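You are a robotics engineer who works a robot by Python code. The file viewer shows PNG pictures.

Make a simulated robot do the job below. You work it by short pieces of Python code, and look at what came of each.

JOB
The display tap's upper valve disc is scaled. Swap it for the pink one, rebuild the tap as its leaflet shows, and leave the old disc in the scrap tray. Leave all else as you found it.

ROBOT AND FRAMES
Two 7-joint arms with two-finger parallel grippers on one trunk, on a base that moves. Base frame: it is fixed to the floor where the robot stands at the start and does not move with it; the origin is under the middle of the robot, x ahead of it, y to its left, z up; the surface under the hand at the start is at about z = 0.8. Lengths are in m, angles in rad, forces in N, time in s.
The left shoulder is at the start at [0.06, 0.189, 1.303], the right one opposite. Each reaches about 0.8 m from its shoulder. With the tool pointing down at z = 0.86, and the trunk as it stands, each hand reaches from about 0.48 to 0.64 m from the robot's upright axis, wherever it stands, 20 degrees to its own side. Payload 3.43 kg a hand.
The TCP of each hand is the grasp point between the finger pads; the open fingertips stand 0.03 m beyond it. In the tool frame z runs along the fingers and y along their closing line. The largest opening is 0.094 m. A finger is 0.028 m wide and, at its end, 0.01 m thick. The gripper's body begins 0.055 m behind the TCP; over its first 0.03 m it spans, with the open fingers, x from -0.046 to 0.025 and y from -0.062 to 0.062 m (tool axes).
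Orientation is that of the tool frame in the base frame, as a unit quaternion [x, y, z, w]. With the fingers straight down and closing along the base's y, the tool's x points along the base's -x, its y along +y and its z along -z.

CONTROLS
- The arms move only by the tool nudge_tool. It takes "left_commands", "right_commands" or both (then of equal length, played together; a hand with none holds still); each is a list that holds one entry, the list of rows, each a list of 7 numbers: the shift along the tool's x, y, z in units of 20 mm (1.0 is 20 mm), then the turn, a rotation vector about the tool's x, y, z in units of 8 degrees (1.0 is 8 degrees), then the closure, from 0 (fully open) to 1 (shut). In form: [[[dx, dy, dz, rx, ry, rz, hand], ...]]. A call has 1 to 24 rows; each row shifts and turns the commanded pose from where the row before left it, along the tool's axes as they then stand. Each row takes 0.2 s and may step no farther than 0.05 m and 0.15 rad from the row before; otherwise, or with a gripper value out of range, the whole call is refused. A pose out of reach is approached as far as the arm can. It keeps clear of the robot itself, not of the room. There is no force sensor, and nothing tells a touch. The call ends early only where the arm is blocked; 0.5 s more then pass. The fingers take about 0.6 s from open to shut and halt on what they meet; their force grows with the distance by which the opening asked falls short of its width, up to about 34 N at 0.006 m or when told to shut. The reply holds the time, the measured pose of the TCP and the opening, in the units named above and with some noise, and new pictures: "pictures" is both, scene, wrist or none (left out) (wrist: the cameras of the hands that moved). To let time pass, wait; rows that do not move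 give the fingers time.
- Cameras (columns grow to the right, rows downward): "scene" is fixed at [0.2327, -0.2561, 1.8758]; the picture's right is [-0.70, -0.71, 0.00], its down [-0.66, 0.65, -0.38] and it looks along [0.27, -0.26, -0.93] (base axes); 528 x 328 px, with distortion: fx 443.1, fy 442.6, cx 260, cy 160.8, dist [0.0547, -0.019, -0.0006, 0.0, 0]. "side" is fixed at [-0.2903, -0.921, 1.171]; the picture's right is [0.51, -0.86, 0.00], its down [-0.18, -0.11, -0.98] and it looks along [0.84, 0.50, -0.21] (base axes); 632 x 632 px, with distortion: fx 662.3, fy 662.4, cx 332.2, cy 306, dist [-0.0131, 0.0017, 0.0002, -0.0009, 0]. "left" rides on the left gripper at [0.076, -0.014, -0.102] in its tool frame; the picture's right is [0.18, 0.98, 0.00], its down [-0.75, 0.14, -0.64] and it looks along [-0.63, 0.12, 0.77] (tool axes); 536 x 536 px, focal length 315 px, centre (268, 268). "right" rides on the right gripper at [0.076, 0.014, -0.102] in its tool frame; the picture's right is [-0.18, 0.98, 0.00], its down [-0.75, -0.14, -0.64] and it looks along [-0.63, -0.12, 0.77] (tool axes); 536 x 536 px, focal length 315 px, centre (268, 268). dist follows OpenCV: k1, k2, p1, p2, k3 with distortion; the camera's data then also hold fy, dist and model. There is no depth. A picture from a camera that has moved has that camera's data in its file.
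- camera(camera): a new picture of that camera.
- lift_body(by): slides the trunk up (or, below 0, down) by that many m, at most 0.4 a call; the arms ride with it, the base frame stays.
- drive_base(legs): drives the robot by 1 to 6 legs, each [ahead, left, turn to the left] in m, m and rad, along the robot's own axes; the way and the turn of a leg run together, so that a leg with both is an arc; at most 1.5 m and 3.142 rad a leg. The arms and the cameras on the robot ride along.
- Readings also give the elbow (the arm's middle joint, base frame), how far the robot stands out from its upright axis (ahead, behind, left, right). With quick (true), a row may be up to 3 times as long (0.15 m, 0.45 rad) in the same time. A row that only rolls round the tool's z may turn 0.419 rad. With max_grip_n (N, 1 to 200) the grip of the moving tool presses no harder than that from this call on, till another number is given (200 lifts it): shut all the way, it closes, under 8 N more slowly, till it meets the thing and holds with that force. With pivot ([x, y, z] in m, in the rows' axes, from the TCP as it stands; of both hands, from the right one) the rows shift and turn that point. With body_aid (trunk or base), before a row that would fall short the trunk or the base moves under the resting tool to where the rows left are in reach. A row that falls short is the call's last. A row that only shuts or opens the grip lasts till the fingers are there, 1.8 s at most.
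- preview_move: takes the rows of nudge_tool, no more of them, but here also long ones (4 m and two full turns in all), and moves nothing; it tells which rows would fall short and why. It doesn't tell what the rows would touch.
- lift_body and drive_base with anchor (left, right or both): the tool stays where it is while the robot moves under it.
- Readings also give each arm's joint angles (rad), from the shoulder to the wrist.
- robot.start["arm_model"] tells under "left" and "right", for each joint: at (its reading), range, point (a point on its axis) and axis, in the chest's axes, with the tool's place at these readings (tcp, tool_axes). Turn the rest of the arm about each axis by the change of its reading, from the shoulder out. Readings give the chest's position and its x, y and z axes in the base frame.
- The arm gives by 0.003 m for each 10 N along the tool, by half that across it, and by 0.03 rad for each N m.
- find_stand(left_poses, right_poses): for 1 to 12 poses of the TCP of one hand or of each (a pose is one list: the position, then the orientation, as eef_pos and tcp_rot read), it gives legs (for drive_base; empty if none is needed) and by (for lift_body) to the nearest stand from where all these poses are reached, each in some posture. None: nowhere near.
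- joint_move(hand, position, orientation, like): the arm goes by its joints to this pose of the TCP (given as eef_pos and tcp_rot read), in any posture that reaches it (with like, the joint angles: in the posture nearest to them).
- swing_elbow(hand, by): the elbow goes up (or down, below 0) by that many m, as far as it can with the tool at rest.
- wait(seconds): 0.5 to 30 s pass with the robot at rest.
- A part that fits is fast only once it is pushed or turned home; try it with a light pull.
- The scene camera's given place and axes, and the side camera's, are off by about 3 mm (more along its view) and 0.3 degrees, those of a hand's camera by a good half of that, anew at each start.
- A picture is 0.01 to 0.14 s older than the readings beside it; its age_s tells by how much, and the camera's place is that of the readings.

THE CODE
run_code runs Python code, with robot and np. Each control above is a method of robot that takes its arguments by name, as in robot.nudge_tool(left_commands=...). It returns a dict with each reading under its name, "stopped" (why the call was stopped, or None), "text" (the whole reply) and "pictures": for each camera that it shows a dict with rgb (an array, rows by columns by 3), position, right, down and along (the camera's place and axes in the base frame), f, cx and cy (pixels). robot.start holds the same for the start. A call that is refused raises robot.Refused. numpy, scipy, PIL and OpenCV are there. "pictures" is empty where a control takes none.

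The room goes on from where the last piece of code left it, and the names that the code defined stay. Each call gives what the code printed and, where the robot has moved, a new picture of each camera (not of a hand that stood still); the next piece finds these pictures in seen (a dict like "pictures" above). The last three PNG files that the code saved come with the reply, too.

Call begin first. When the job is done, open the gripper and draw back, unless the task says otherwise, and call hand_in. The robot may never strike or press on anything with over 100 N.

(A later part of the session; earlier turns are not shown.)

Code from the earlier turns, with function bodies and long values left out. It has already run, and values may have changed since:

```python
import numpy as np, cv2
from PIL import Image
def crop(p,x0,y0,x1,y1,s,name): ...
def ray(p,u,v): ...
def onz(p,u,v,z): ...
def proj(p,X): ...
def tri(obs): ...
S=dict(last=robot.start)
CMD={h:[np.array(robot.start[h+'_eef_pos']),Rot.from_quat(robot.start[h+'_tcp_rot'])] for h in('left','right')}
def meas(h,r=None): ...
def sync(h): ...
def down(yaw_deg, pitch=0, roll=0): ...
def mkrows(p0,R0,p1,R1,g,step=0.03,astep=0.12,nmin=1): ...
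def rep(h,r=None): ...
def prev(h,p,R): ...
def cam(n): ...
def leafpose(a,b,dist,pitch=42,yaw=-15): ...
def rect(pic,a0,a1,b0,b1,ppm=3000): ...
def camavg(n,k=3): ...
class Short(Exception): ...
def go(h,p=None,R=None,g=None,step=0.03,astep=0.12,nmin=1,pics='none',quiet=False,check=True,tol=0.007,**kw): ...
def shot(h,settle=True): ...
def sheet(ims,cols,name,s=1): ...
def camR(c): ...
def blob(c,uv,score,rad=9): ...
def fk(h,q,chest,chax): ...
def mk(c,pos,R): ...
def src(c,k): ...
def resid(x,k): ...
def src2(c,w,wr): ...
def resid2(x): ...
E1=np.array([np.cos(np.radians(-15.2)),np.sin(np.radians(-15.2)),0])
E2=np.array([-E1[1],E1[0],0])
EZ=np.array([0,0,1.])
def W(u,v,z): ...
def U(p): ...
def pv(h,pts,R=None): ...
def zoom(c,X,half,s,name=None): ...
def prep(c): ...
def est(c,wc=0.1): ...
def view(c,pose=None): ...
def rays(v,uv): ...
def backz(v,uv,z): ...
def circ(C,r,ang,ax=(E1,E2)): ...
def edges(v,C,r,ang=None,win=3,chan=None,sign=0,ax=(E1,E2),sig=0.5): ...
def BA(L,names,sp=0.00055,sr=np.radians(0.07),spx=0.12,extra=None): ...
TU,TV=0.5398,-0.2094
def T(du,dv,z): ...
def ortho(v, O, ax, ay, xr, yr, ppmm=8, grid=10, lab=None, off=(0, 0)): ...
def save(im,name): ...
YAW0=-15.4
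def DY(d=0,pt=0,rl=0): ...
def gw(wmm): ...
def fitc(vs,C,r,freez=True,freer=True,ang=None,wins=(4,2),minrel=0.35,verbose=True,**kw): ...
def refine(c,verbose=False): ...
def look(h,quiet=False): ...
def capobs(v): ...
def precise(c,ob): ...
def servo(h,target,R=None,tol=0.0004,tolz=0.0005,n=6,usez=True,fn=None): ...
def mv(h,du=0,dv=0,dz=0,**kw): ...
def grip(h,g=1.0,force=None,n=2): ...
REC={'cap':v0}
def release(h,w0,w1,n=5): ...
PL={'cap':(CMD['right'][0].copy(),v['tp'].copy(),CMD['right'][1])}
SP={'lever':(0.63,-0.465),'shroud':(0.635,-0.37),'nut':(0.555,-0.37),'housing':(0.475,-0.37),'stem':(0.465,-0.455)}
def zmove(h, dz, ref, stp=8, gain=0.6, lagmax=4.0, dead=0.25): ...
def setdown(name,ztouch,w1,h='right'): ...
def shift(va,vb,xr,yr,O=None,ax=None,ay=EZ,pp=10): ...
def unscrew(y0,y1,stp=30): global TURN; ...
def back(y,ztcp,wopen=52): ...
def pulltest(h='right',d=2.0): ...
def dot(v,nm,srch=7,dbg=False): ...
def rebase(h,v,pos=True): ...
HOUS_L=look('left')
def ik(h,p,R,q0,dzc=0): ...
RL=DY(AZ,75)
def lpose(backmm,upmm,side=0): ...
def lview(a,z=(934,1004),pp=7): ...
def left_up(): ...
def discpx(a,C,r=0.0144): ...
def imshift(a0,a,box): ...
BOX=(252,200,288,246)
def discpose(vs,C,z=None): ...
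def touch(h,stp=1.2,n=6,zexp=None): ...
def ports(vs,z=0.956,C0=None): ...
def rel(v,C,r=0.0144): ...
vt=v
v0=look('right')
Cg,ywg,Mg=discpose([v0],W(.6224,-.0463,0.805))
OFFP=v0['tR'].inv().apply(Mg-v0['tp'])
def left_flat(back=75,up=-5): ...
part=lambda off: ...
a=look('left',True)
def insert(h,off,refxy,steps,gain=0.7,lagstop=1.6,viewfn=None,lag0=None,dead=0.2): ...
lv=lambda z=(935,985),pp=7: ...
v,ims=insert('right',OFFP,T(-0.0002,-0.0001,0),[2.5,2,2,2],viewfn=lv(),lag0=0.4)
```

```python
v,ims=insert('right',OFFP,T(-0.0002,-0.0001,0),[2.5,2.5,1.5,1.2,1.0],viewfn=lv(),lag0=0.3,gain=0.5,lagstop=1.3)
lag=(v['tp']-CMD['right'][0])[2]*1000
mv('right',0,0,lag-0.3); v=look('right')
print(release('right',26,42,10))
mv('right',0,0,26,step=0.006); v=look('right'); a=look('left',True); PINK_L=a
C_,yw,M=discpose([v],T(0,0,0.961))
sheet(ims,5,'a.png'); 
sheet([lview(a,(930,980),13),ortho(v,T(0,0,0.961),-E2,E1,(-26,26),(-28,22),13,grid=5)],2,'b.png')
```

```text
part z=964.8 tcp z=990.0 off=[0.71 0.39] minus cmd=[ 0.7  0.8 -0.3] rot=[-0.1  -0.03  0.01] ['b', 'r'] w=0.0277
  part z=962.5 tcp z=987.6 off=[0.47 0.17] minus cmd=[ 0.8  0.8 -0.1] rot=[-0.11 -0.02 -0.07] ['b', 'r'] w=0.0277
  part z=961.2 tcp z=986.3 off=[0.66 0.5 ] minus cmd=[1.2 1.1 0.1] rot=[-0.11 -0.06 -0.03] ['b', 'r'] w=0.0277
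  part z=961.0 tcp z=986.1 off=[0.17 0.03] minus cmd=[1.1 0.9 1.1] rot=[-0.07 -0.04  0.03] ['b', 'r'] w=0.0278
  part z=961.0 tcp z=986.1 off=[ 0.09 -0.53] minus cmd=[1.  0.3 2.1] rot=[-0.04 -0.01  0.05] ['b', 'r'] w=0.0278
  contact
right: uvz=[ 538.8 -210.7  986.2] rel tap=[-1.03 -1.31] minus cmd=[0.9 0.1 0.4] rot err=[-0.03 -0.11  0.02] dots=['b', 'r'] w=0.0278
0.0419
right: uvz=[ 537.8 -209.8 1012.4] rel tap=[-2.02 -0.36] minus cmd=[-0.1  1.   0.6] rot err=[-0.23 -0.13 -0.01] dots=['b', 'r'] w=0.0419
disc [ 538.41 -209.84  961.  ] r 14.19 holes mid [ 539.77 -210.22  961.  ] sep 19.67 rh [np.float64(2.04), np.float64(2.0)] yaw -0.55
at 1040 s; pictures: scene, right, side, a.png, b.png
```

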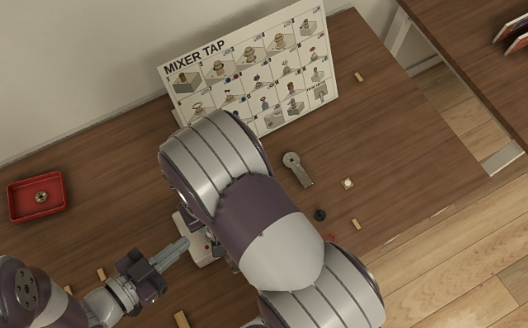

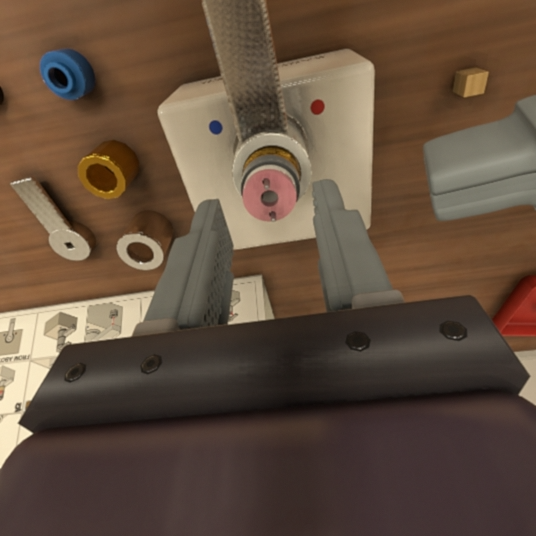

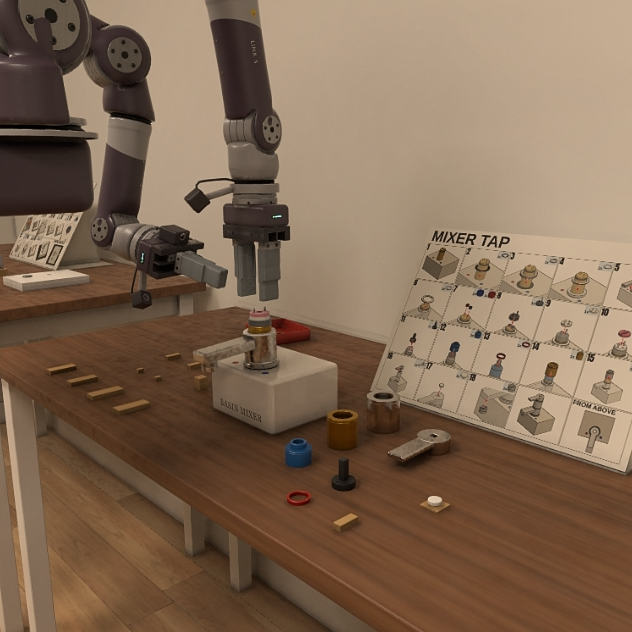

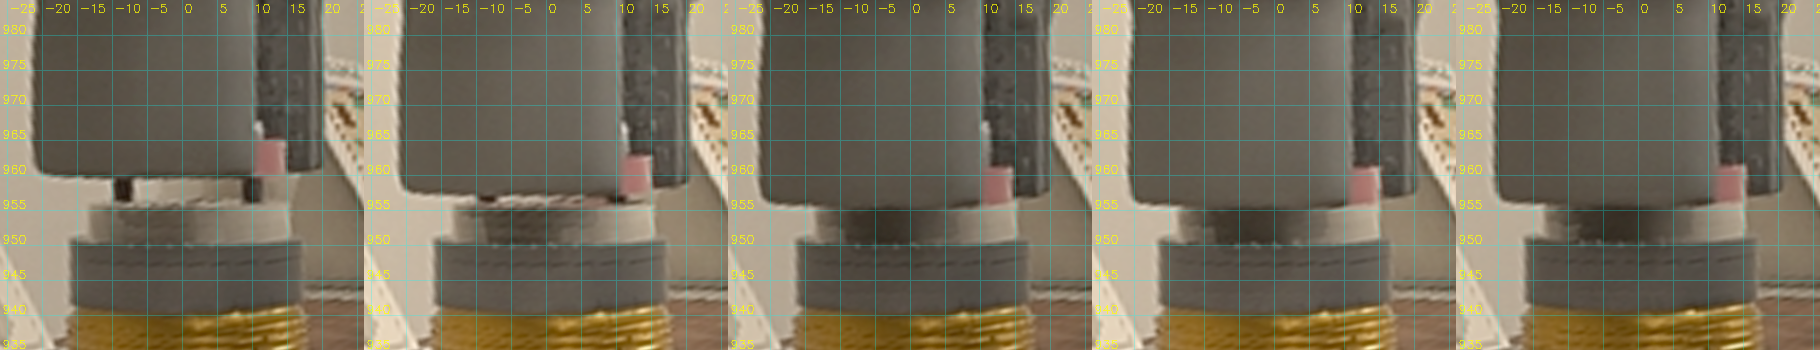

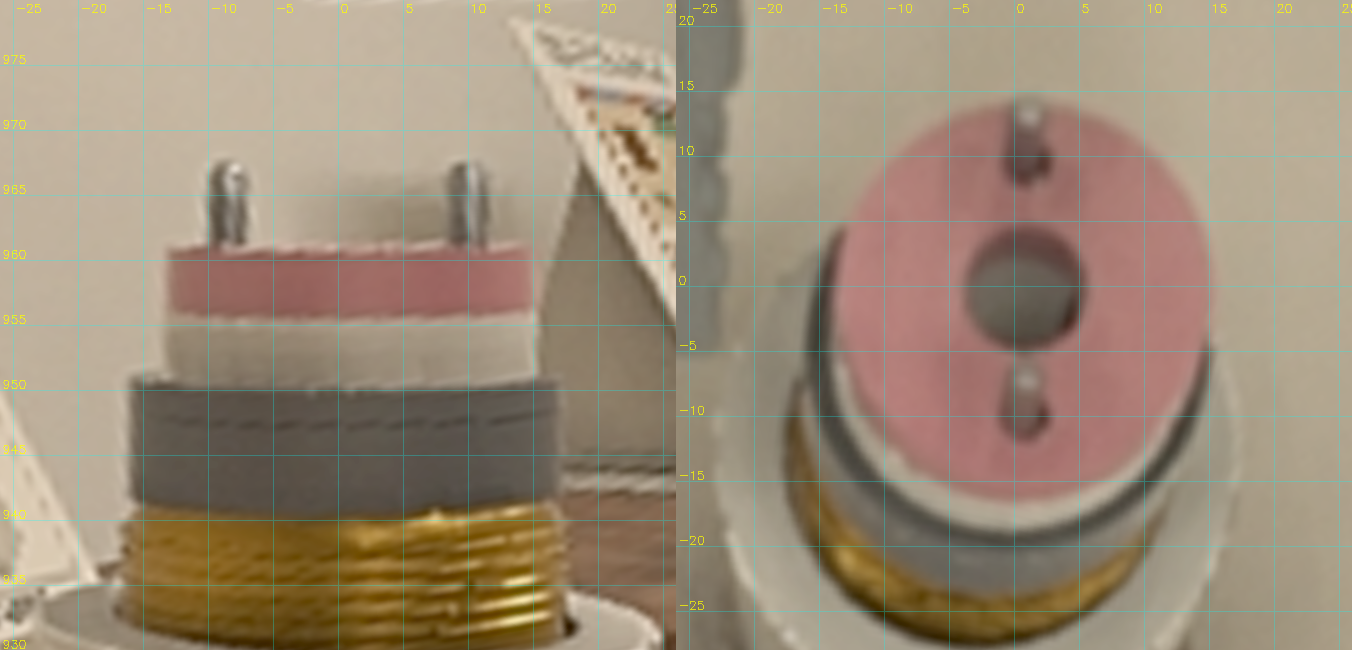

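```python
mv('right',0,0,30,step=0.015)
def above(name,z,w,yaw=0):
    p=PL[name][1]
    go('right',[p[0],p[1],max(CMD['right'][0][2],1.04)],DY(yaw),g=gw(w),quiet=True)
    go('right',[p[0],p[1],z],quiet=True); return look('right')
v=above('stem',0.878,36,1.4)
C_,r_=fitc([v],PL['stem'][1]*[1,1,0]+[0,0,0.808]+W(-0.001,0,0),0.0143,freez=False,ang=np.radians(np.r_[40:110:5,250:320:5]),sign=1)
save(ortho(v,C_,-E2,E1,(-22,22),(-22,26),14,grid=5),'a.png')
go('right',C_*[1,1,0]+[0,0,0.843],step=0.008,quiet=True)
v=servo('right',C_*[1,1,0]+[0,0,0.8397],tol=0.0005,tolz=0.0006,n=6)
C2,r_=fitc([v],C_,0.0143,freez=False,ang=np.radians(np.r_[40:110:5,250:320:5]),sign=1)
print('in tool',v['tR'].inv().apply(C2-v['tp'])*1000)
save(ortho(v,C_,-E2,E1,(-22,22),(-22,26),14,grid=5),'b.png')
```

```text
right: uvz=[ 474.8 -451.8  879.4] rel tap=[ -64.96 -242.36] minus cmd=[1.9 2.3 1.4] rot err=[ 0.19 -0.12  0.03] dots=[] w=0.036
circle [ 471.04 -453.14  808.  ] rel tap [ -68.76 -243.74] r 14.38 mad 0.06 n 28
right servo 5: err=[-0.43 -0.1  -0.07] uvz=[ 470.6 -453.2  839.6] minus cmd=[ 0.6  1.2 -0.2] rot err=[ 0.24 -0.11 -0.06] dots=[] w=0.036
circle [ 469.91 -453.4   808.  ] rel tap [ -69.89 -244.  ] r 14.33 mad 0.06 n 21
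in tool [ 0.7671 -0.2715 31.6325]
at 1053 s; pictures: scene, right, side, a.png, b.png
```

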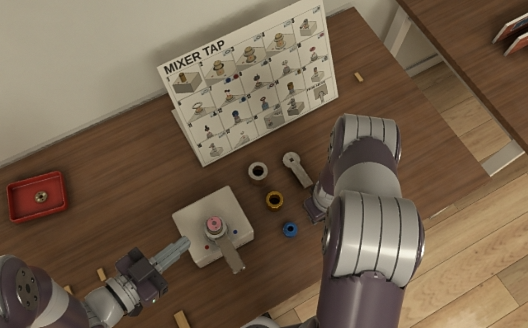

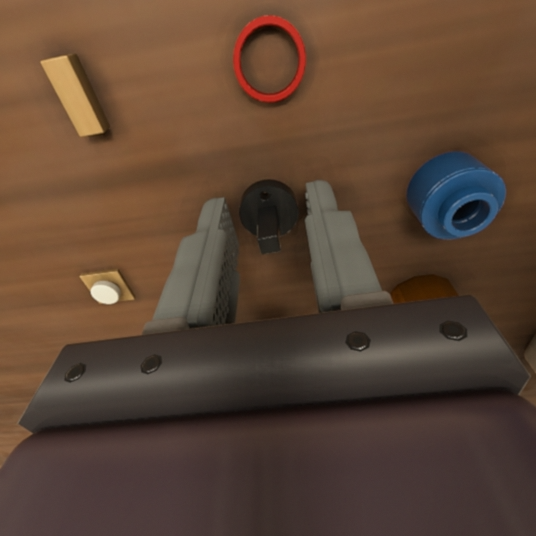

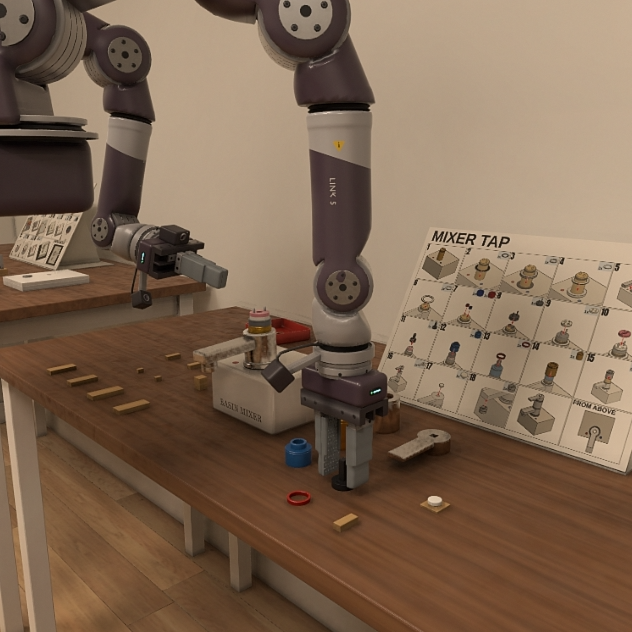

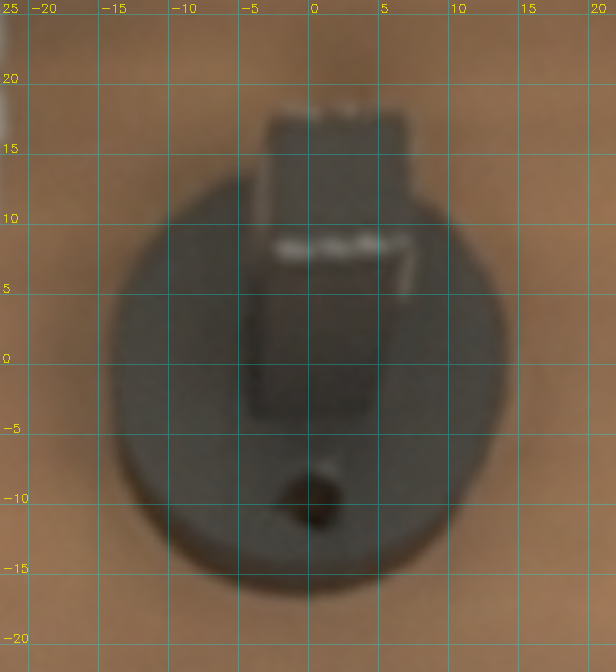

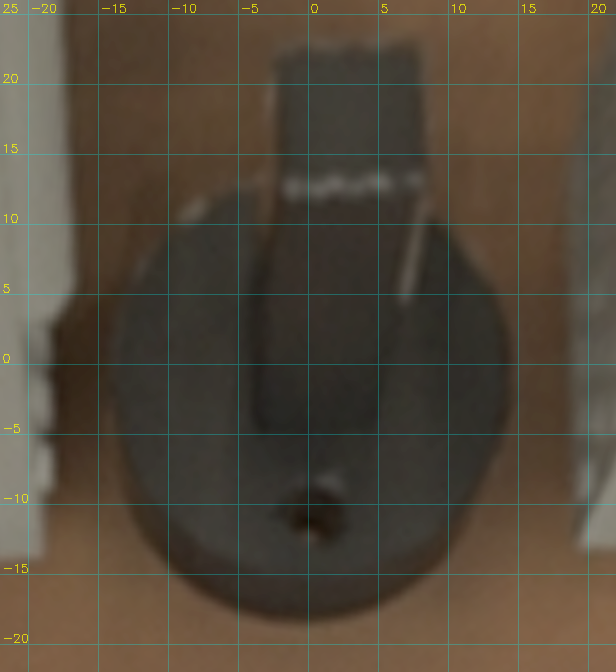

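```python
print(grip('right',1.0,15,6)); v0=look('right')
OFFS=np.array([0.00077,0.00047,0.0396])
mv('right',0,0,30,step=0.008)
p=CMD['right'][0]; go('right',[p[0],p[1],1.04],step=0.02,quiet=True)
go('right',T(0,0,1.04),DY(-0.3),step=0.02,quiet=True)
mv('right',0,0,-28,step=0.008)
PINC=T(0,-0.0003,0)
v=servo('right',PINC+[0,0,0.971],fn=part(OFFS),tol=0.0003,tolz=0.0008,n=10)
print('yaw',np.degrees((v['tR']*DY().inv()).as_rotvec()))
a=look('left',True)
save(lview(a,(935,985),16),'a.png')
save(ortho(v,T(0,0,0.971),-E2,E1,(-22,22),(-26,16),16,grid=5),'b.png')
```

```text
0.0081
right: uvz=[ 471.1 -453.5  839. ] rel tap=[ -68.67 -244.09] minus cmd=[ 1.1  0.9 -0.8] rot err=[ 0.3   0.02 -0.03] dots=[] w=0.0081
right servo 2: err=[ 0.08 -0.13  0.28] uvz=[ 540.6 -210.4 1010.9] minus cmd=[0.9 1.3 0.9] rot err=[0.09 0.01 0.05] dots=['b', 'r'] w=0.0081
yaw [ 0.0838 -0.0173 -0.2498]
at 1067 s; pictures: scene, right, side, a.png, b.png
```

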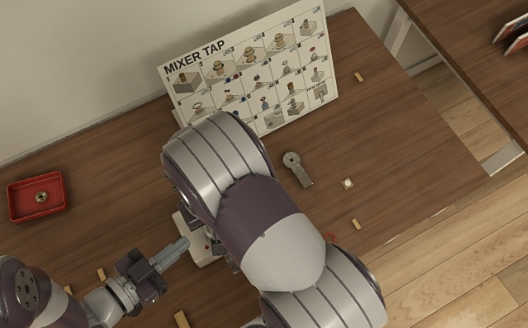

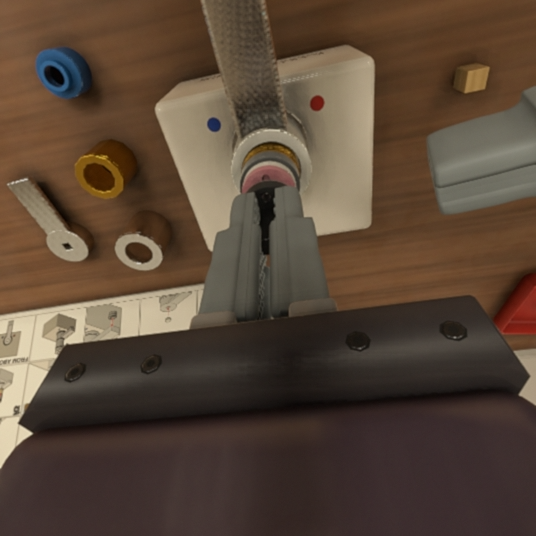

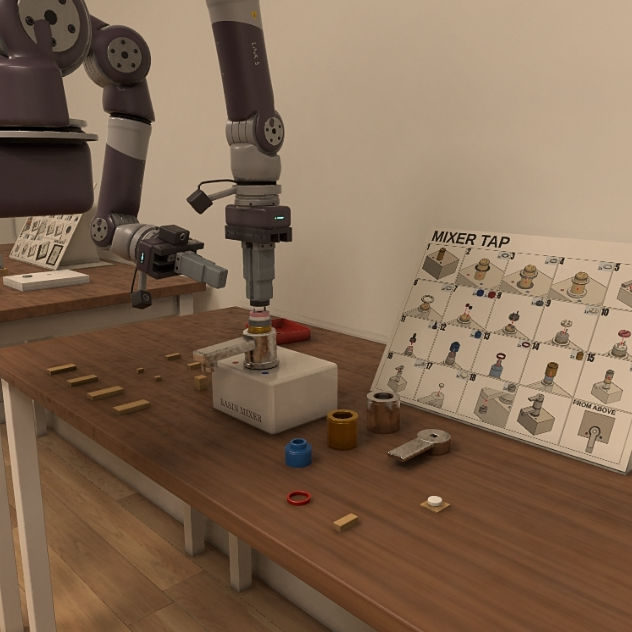

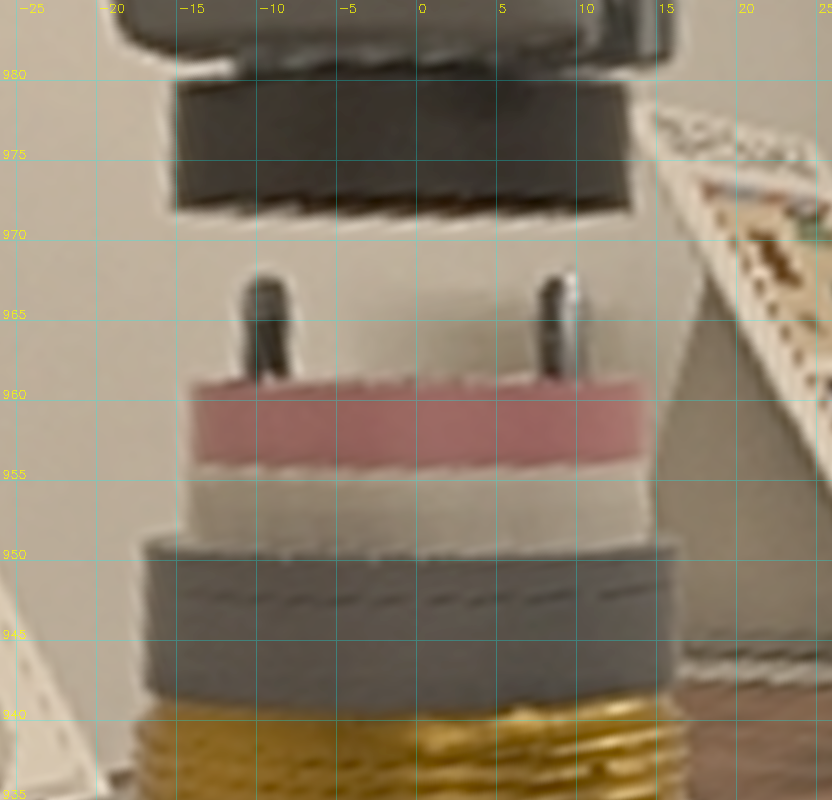

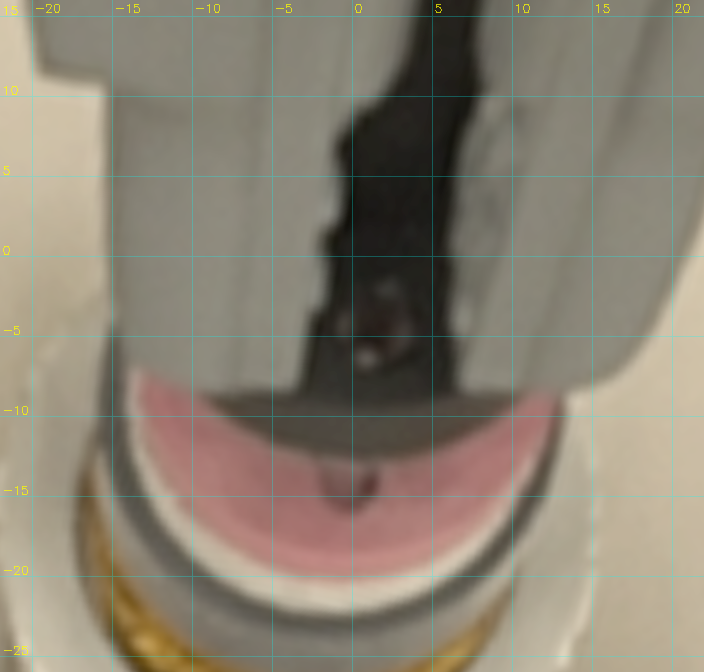

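```python
import inspect
v=look('right'); a=look('left')
print(U(part(OFFS)(v))*1000-[TU*1000,TV*1000,0])
Image.fromarray(lview(a,(935,1010),9)).save('l.png')
Image.fromarray(v['rgb']).save('r.png')
```

```text
right: uvz=[ 540.6 -210.3 1010.9] rel tap=[ 0.84 -0.94] minus cmd=[0.9 1.4 0.9] rot err=[0.09 0.   0.05] dots=['b', 'r'] w=0.0081
left: uvz=[ 515.  -118.5 1011.5] rel tap=[-24.85  90.88] minus cmd=[-0.7 -0.6  1.5] rot err=[ 0.19 -0.25  0.11] dots=[] w=0.0003
[  0.0729  -0.4074 971.2994]
at 1068 s; pictures: scene, side, l.png, r.png
```

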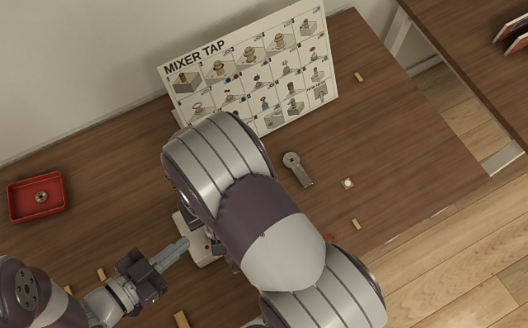

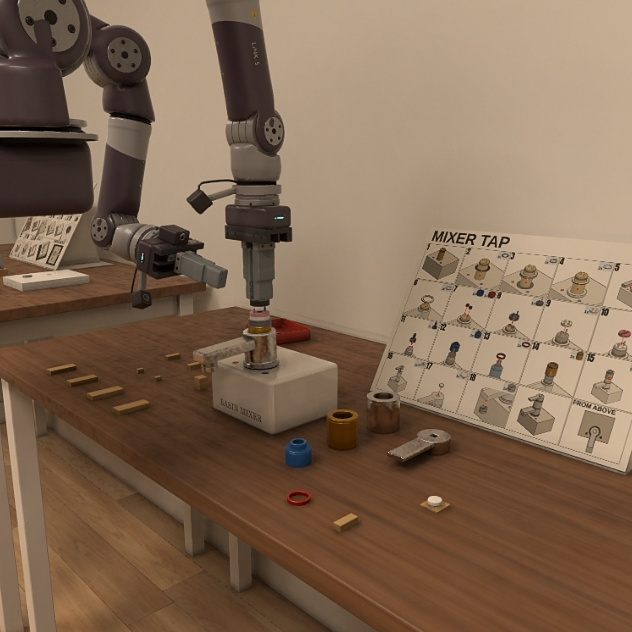

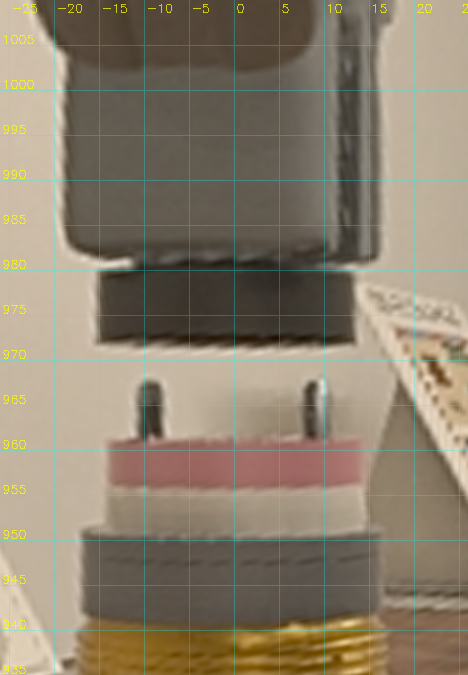

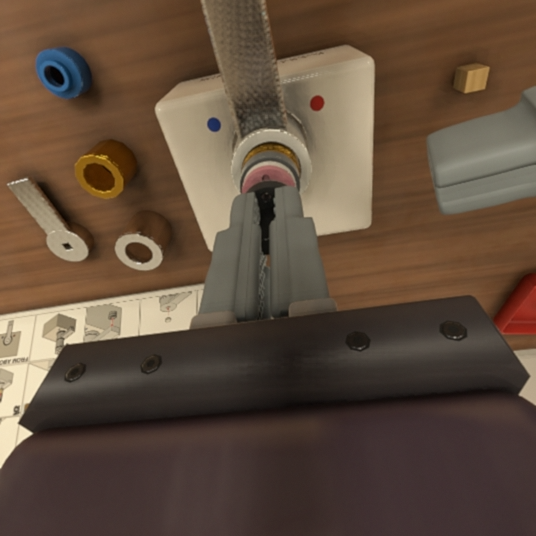

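```python
REFS=T(-0.0005,-0.0001,0)
v=servo('right',T(-0.0005,-0.0001,0.9695),fn=part(OFFS),tol=0.00025,tolz=0.0006,n=6)
a=look('left'); print(U(part(OFFS)(v))*1000-[TU*1000,TV*1000,0])
save(lview(a,(945,990),12),'l.png'); zoom(v,T(0,0,0.965),40,8,'r.png')
```

```text
right servo 5: err=[-0.48  0.03  0.27] uvz=[ 539.6 -210.  1009.4] minus cmd=[0.9 1.4 0.8] rot err=[ 0.06 -0.01  0.01] dots=['b', 'r'] w=0.0081
left: uvz=[ 515.  -118.5 1011.5] rel tap=[-24.82  90.89] minus cmd=[-0.6 -0.6  1.5] rot err=[ 0.19 -0.25  0.11] dots=[] w=0.0003
[ -0.9772  -0.0678 969.7734]
at 1073 s; pictures: scene, side, l.png, r.png
```

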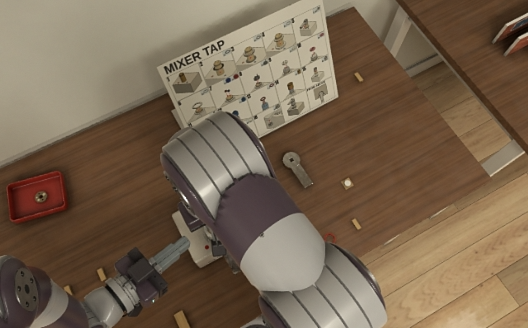

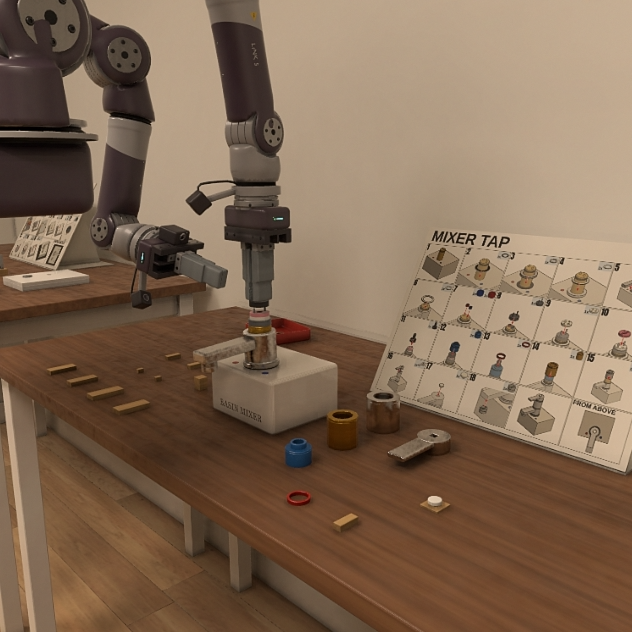

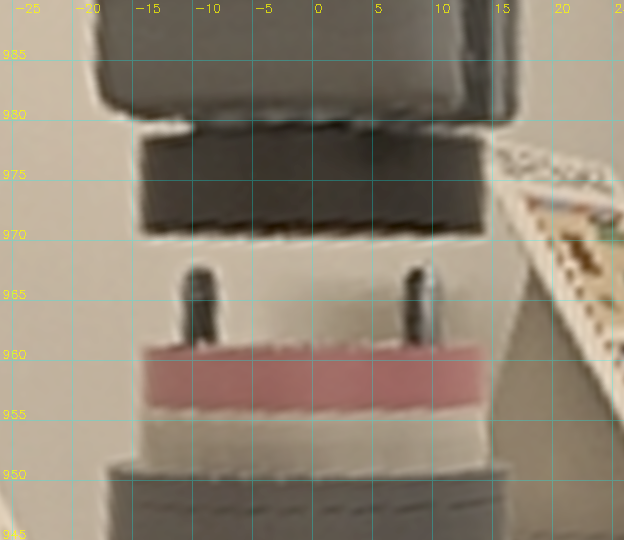

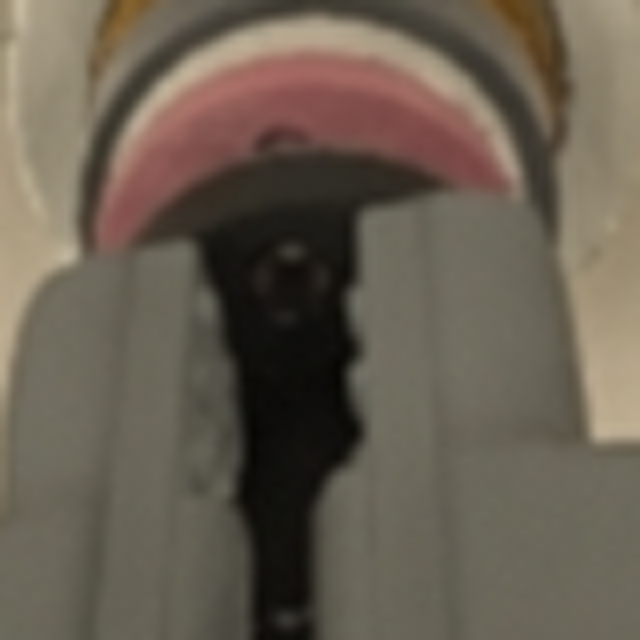

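```python
REFS=T(-0.00085,-0.0001,0)
v,ims=insert('right',OFFS,REFS,[2,1.5,1.5,2,2,1.5,1.2],viewfn=lv((945,985),7),lag0=0.8,lagstop=1.3,dead=0.3)
sheet(ims,4,'l.png')
```

```text
part z=968.6 tcp z=1008.2 off=[0.05 0.45] minus cmd=[1.  1.8 1.6] rot=[ 0.08 -0.03  0.03] ['b', 'r'] w=0.0081
  part z=965.7 tcp z=1005.3 off=[-0.31  0.68] minus cmd=[0.7 2.4 0.3] rot=[0.09 0.03 0.02] ['b', 'r'] w=0.0081
  part z=964.8 tcp z=1004.4 off=[-0.71  0.12] minus cmd=[0.1 2.3 0.9] rot=[ 0.11 -0.02  0.03] ['b', 'r'] w=0.0081
  part z=962.0 tcp z=1001.6 off=[-0.05 -0.55] minus cmd=[0.2 1.6 0.1] rot=[ 0.09 -0.04  0.02] ['b', 'r'] w=0.0081
  part z=960.7 tcp z=1000.3 off=[-0.78  0.33] minus cmd=[-0.5  2.2  0.8] rot=[ 0.02 -0.02  0.01] ['b', 'r'] w=0.0081
  part z=960.4 tcp z=1000.0 off=[0.35 0.86] minus cmd=[0.2 2.9 2. ] rot=[0.01 0.08 0.02] ['b', 'r'] w=0.0081
  part z=960.3 tcp z=999.9 off=[0.64 0.74] minus cmd=[0.7 3.3 3. ] rot=[0.13 0.03 0.03] ['b', 'r'] w=0.0081
  contact
at 1085 s; pictures: scene, right, side, l.png
```

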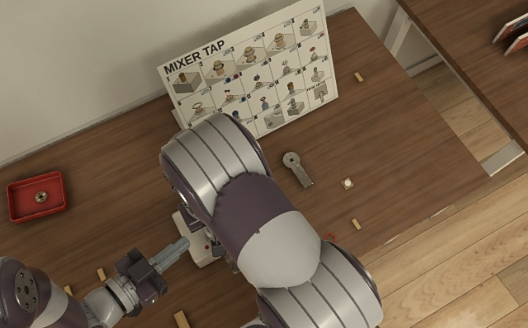

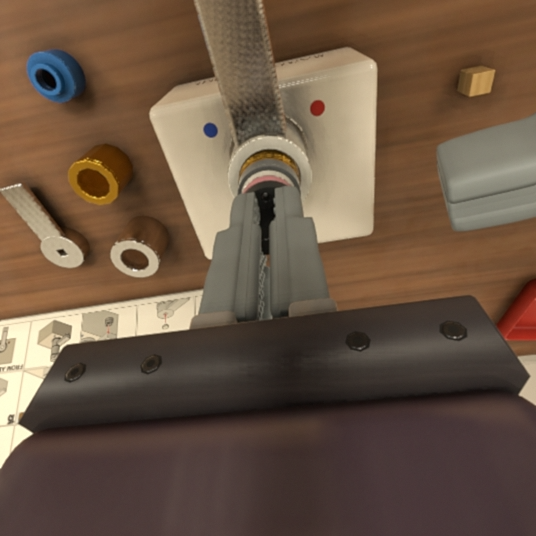

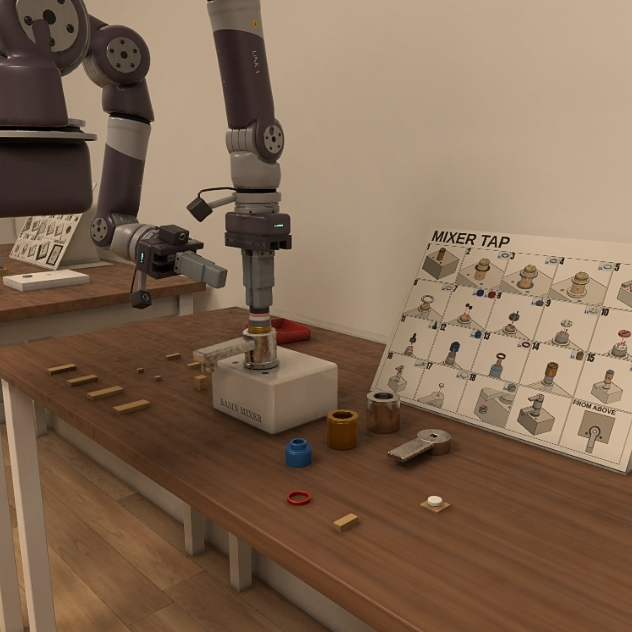

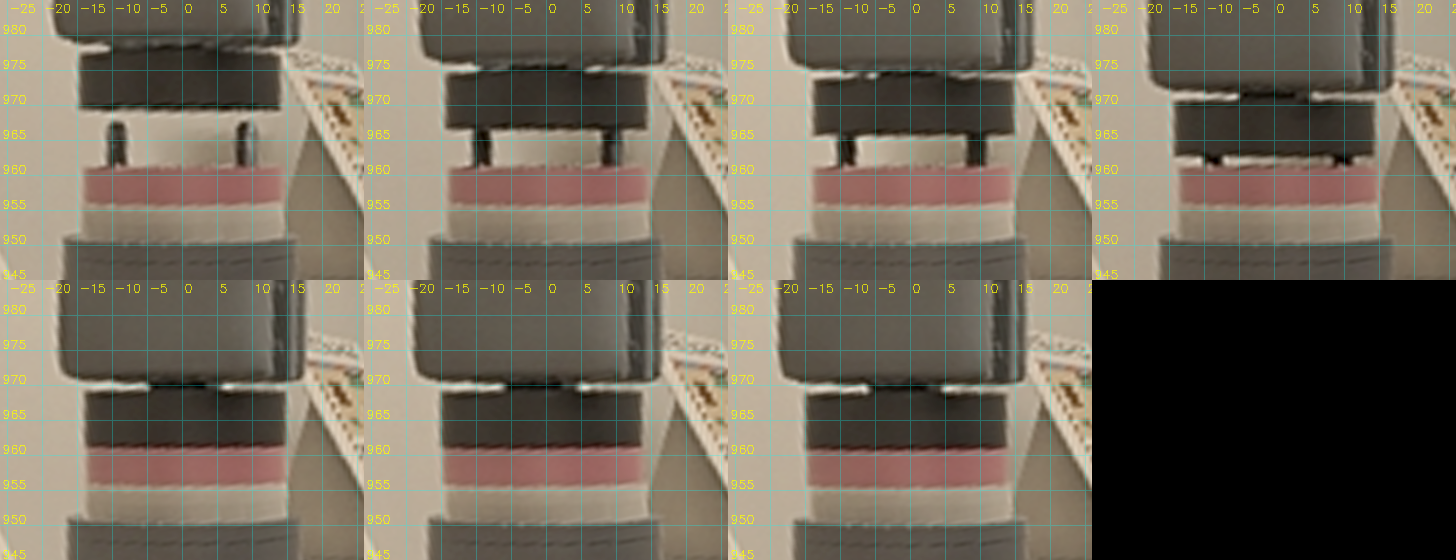

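```python
mv('right',0,0,1.6,step=0.002); v=look('right')
v=servo('right',T(-0.0006,-0.0001,0.96),fn=part(OFFS),tol=0.0004,usez=False,n=4)
print(U(part(OFFS)(v))*1000-[TU*1000,TV*1000,0])
i1=lv((925,1000),8)()
print(release('right',7,22,6)); v=look('right')
i2=lv((925,1000),8)()
sheet([i1,i2],2,'l.png')
```

```text
right: uvz=[ 540.8 -209.8 1000. ] rel tap=[ 0.99 -0.42] minus cmd=[1.1 2.8 1.6] rot err=[ 0.13 -0.01  0.  ] dots=['b', 'r'] w=0.0081
right servo 1: err=[ 0.14  0.   -0.  ] uvz=[ 540.  -210.1 1000.1] minus cmd=[1.2 2.8 1.7] rot err=[ 0.11 -0.11  0.02] dots=['b', 'r'] w=0.0081
[ -0.4588  -0.0955 960.5342]
0.0219
right: uvz=[ 539.7 -211.   998.9] rel tap=[-0.13 -1.6 ] minus cmd=[0.8 1.8 0.5] rot err=[ 0.01 -0.13  0.02] dots=['b', 'r'] w=0.0219
at 1091 s; pictures: scene, right, side, l.png
```

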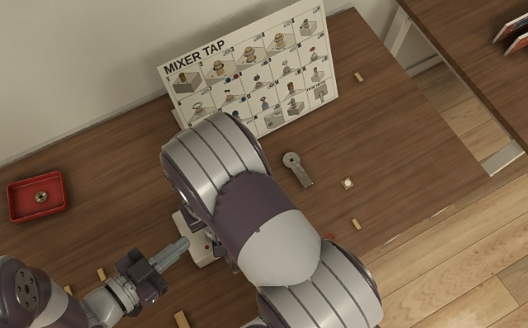

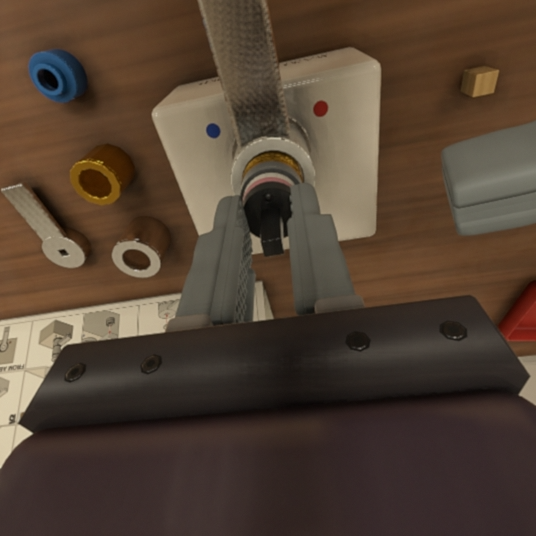

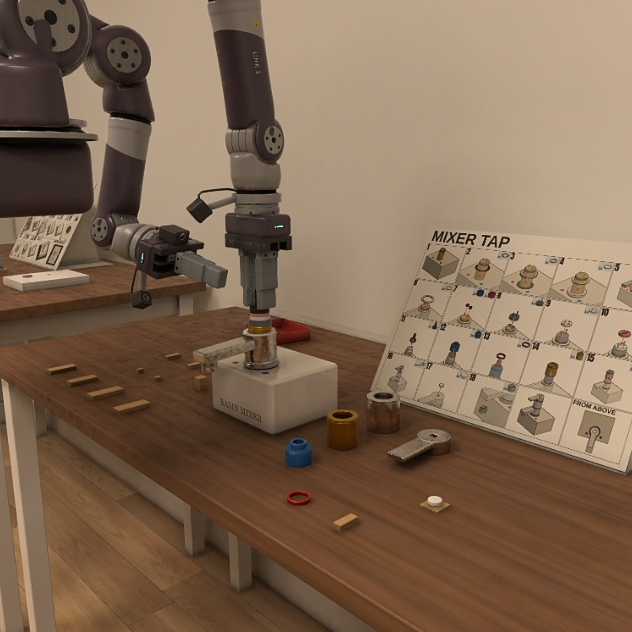

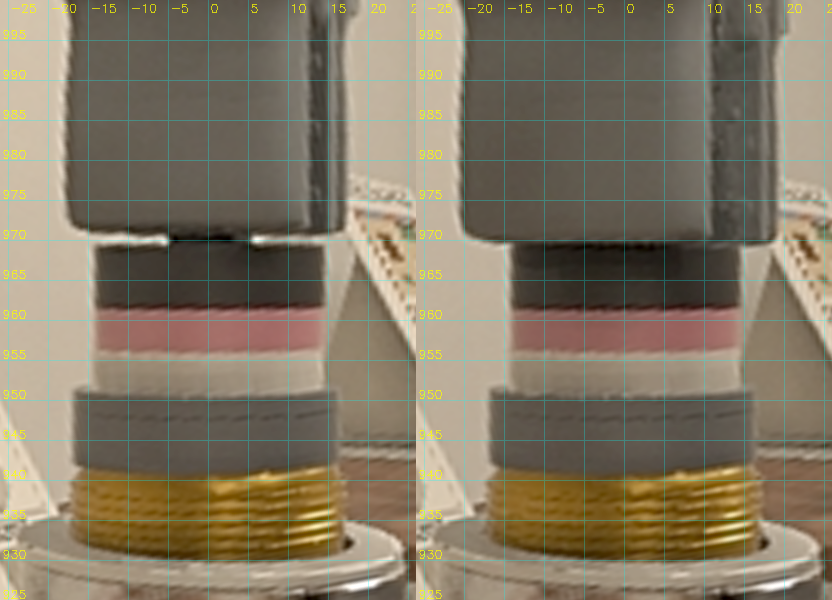

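```python
release('right',22,50,4)
mv('right',0,0,40,step=0.01); v=look('right'); a=look('left')
STK_L=a; STK_R=v
i1=lview(a,(925,1000),8)
try:
    i0=lview(HOUS_L,(925,1000),8); sheet([i0,i1],2,'l.png')
except Exception as e: print(e); save(i1,'l.png')
save(ortho(v,T(0,0,0.969),-E2,E1,(-30,30),(-30,30),10,grid=5),'r.png')
fitc([v],T(0,0,0.969),0.0144,freez=False)
```

```text
right: uvz=[ 539.2 -211.3 1038.7] rel tap=[-0.6  -1.91] minus cmd=[0.4 1.5 0.3] rot err=[0.05 0.11 0.03] dots=['b', 'r'] w=0.0501
left: uvz=[ 514.8 -118.8 1011.6] rel tap=[-25.01  90.55] minus cmd=[-0.8 -1.   1.5] rot err=[ 0.15 -0.23  0.08] dots=[] w=0.0003
circle [ 539.51 -209.84  969.  ] rel tap [-0.29 -0.44] r 14.28 mad 0.04 n 29
at 1094 s; pictures: scene, right, side, l.png, r.png
```

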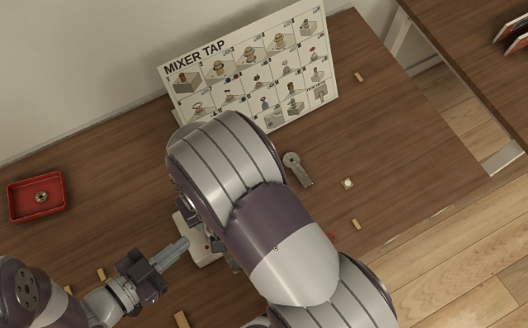

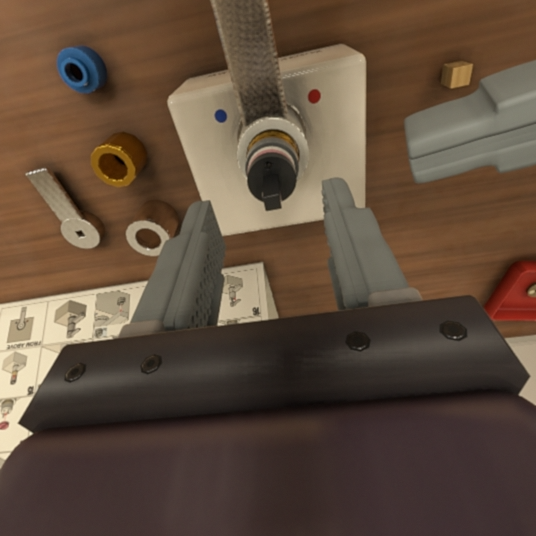

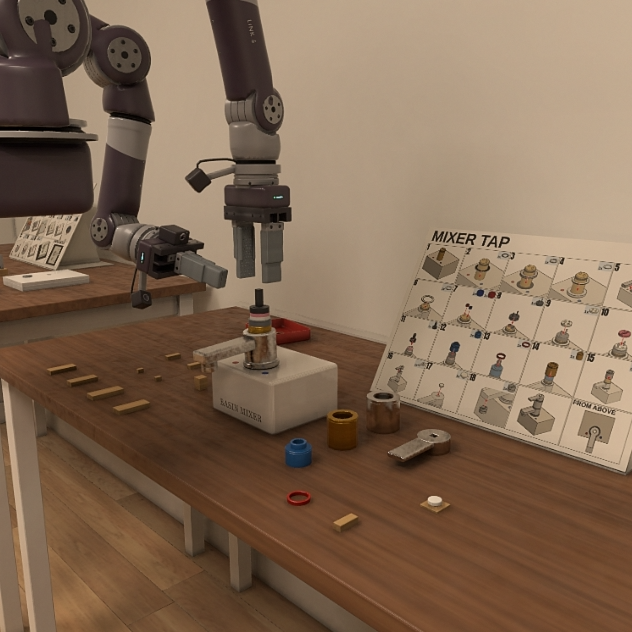

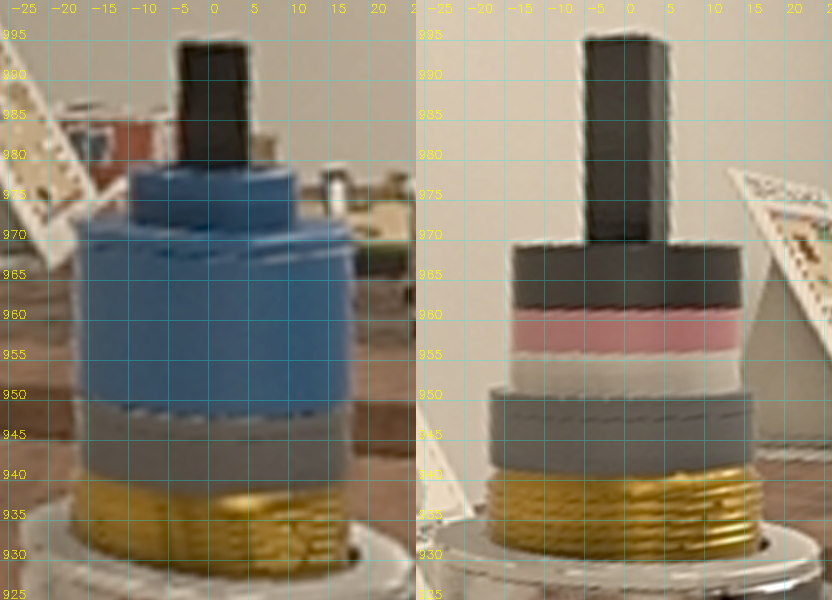

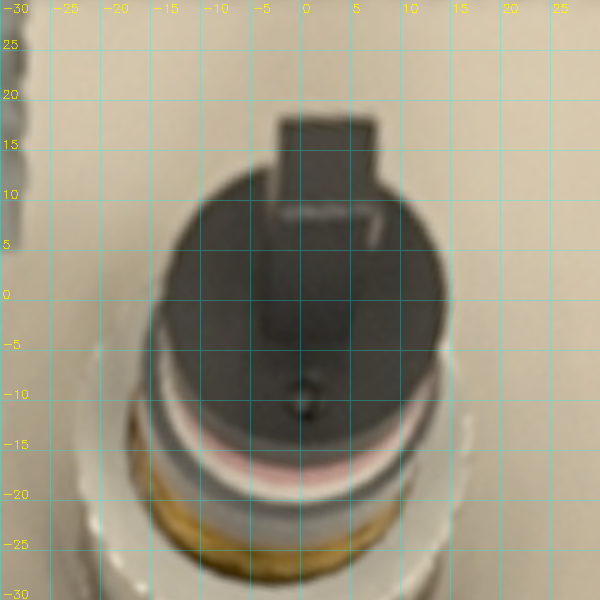

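```python
mv('right',0,0,15)
v=above('housing',0.895,50)
print(U(PL['housing'][0]),U(PL['housing'][1]))
p=PL['housing'][1]
C,r=fitc([v],[p[0],p[1],0.828],0.010,freez=False)
save(ortho(v,np.array([p[0],p[1],0.828]),-E2,E1,(-30,30),(-30,30),10,grid=5),'r.png')
```

```text
right: uvz=[ 473.6 -369.1  894.1] rel tap=[ -66.23 -159.67] minus cmd=[ 0.8 -0.4 -0.9] rot err=[-0.06 -0.19  0.23] dots=[] w=0.0501
[ 0.475  -0.37    0.8403] [ 0.4728 -0.3687  0.8393]
circle [ 471.98 -368.28  828.  ] rel tap [ -67.82 -158.88] r 8.98 mad 0.22 n 34
at 1099 s; pictures: scene, right, side, r.png
```

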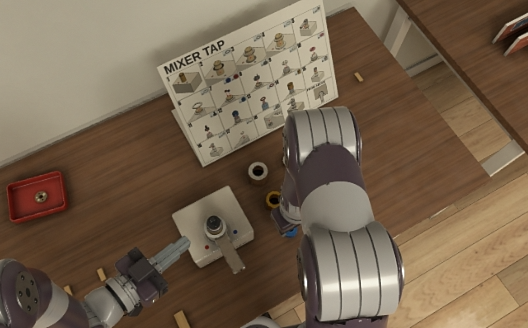

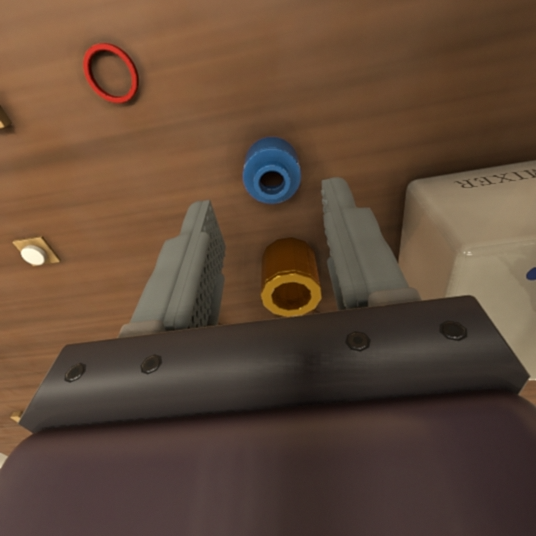

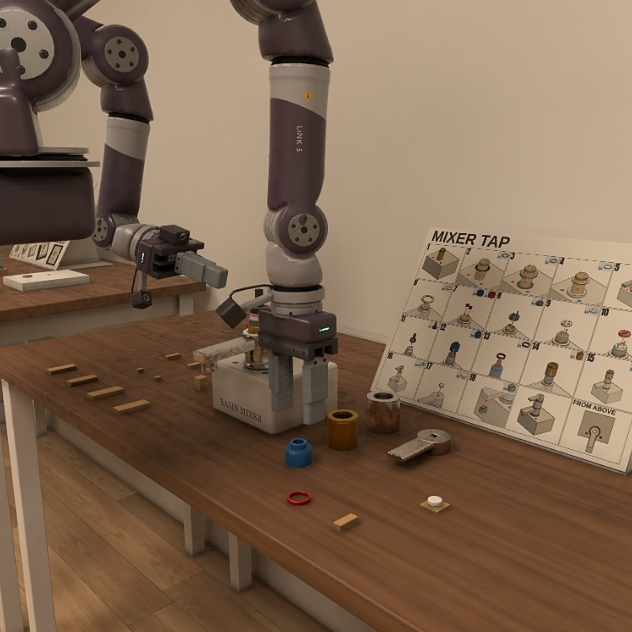

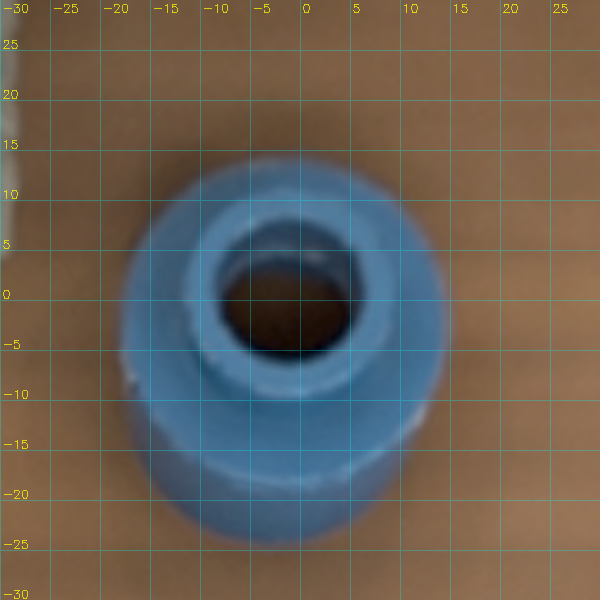

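```python
C,r=fitc([v],W(0.4736,-0.3677,0.828),0.010,freez=False,wins=(2,1.5))
C2,r2=fitc([v],W(0.4736,-0.3677,0.828),0.0072,freez=False,wins=(2,1.5))
HC=(C+C2)/2
tgt=np.array([HC[0],HC[1],0.862])-E2*0.00047
v1=servo('right',tgt,n=4)
C,r=fitc([v1],[HC[0],HC[1],0.828],0.010,freez=False,wins=(2,1.5))
C2,r2=fitc([v1],[HC[0],HC[1],0.828],0.0072,freez=False,wins=(2,1.5))
C3,r3=fitc([v,v1],[HC[0],HC[1],0.828],0.0072,freez=True,wins=(2,1.5))
save(ortho(v1,np.array([HC[0],HC[1],0.828]),-E2,E1,(-30,30),(-30,30),10,grid=5),'r.png')
```

```text
circle [ 473.5  -367.63  828.  ] rel tap [ -66.3  -158.23] r 10.43 mad 0.06 n 40
circle [ 473.73 -367.62  828.  ] rel tap [ -66.07 -158.22] r 7.31 mad 0.07 n 40
right servo 3: err=[-0.64 -0.02 -0.14] uvz=[ 473.  -368.1  861.9] minus cmd=[1.4 1.3 1.3] rot err=[-0.08 -0.17  0.19] dots=[] w=0.0501
circle [ 473.3  -368.16  828.  ] rel tap [ -66.5  -158.76] r 10.54 mad 0.07 n 39
circle [ 473.37 -368.11  828.  ] rel tap [ -66.43 -158.71] r 7.33 mad 0.06 n 40
circle [ 474.85 -368.02  825.49] rel tap [ -64.95 -158.62] r 7.41 mad 0.16 n 80
at 1103 s; pictures: scene, right, side, r.png
```

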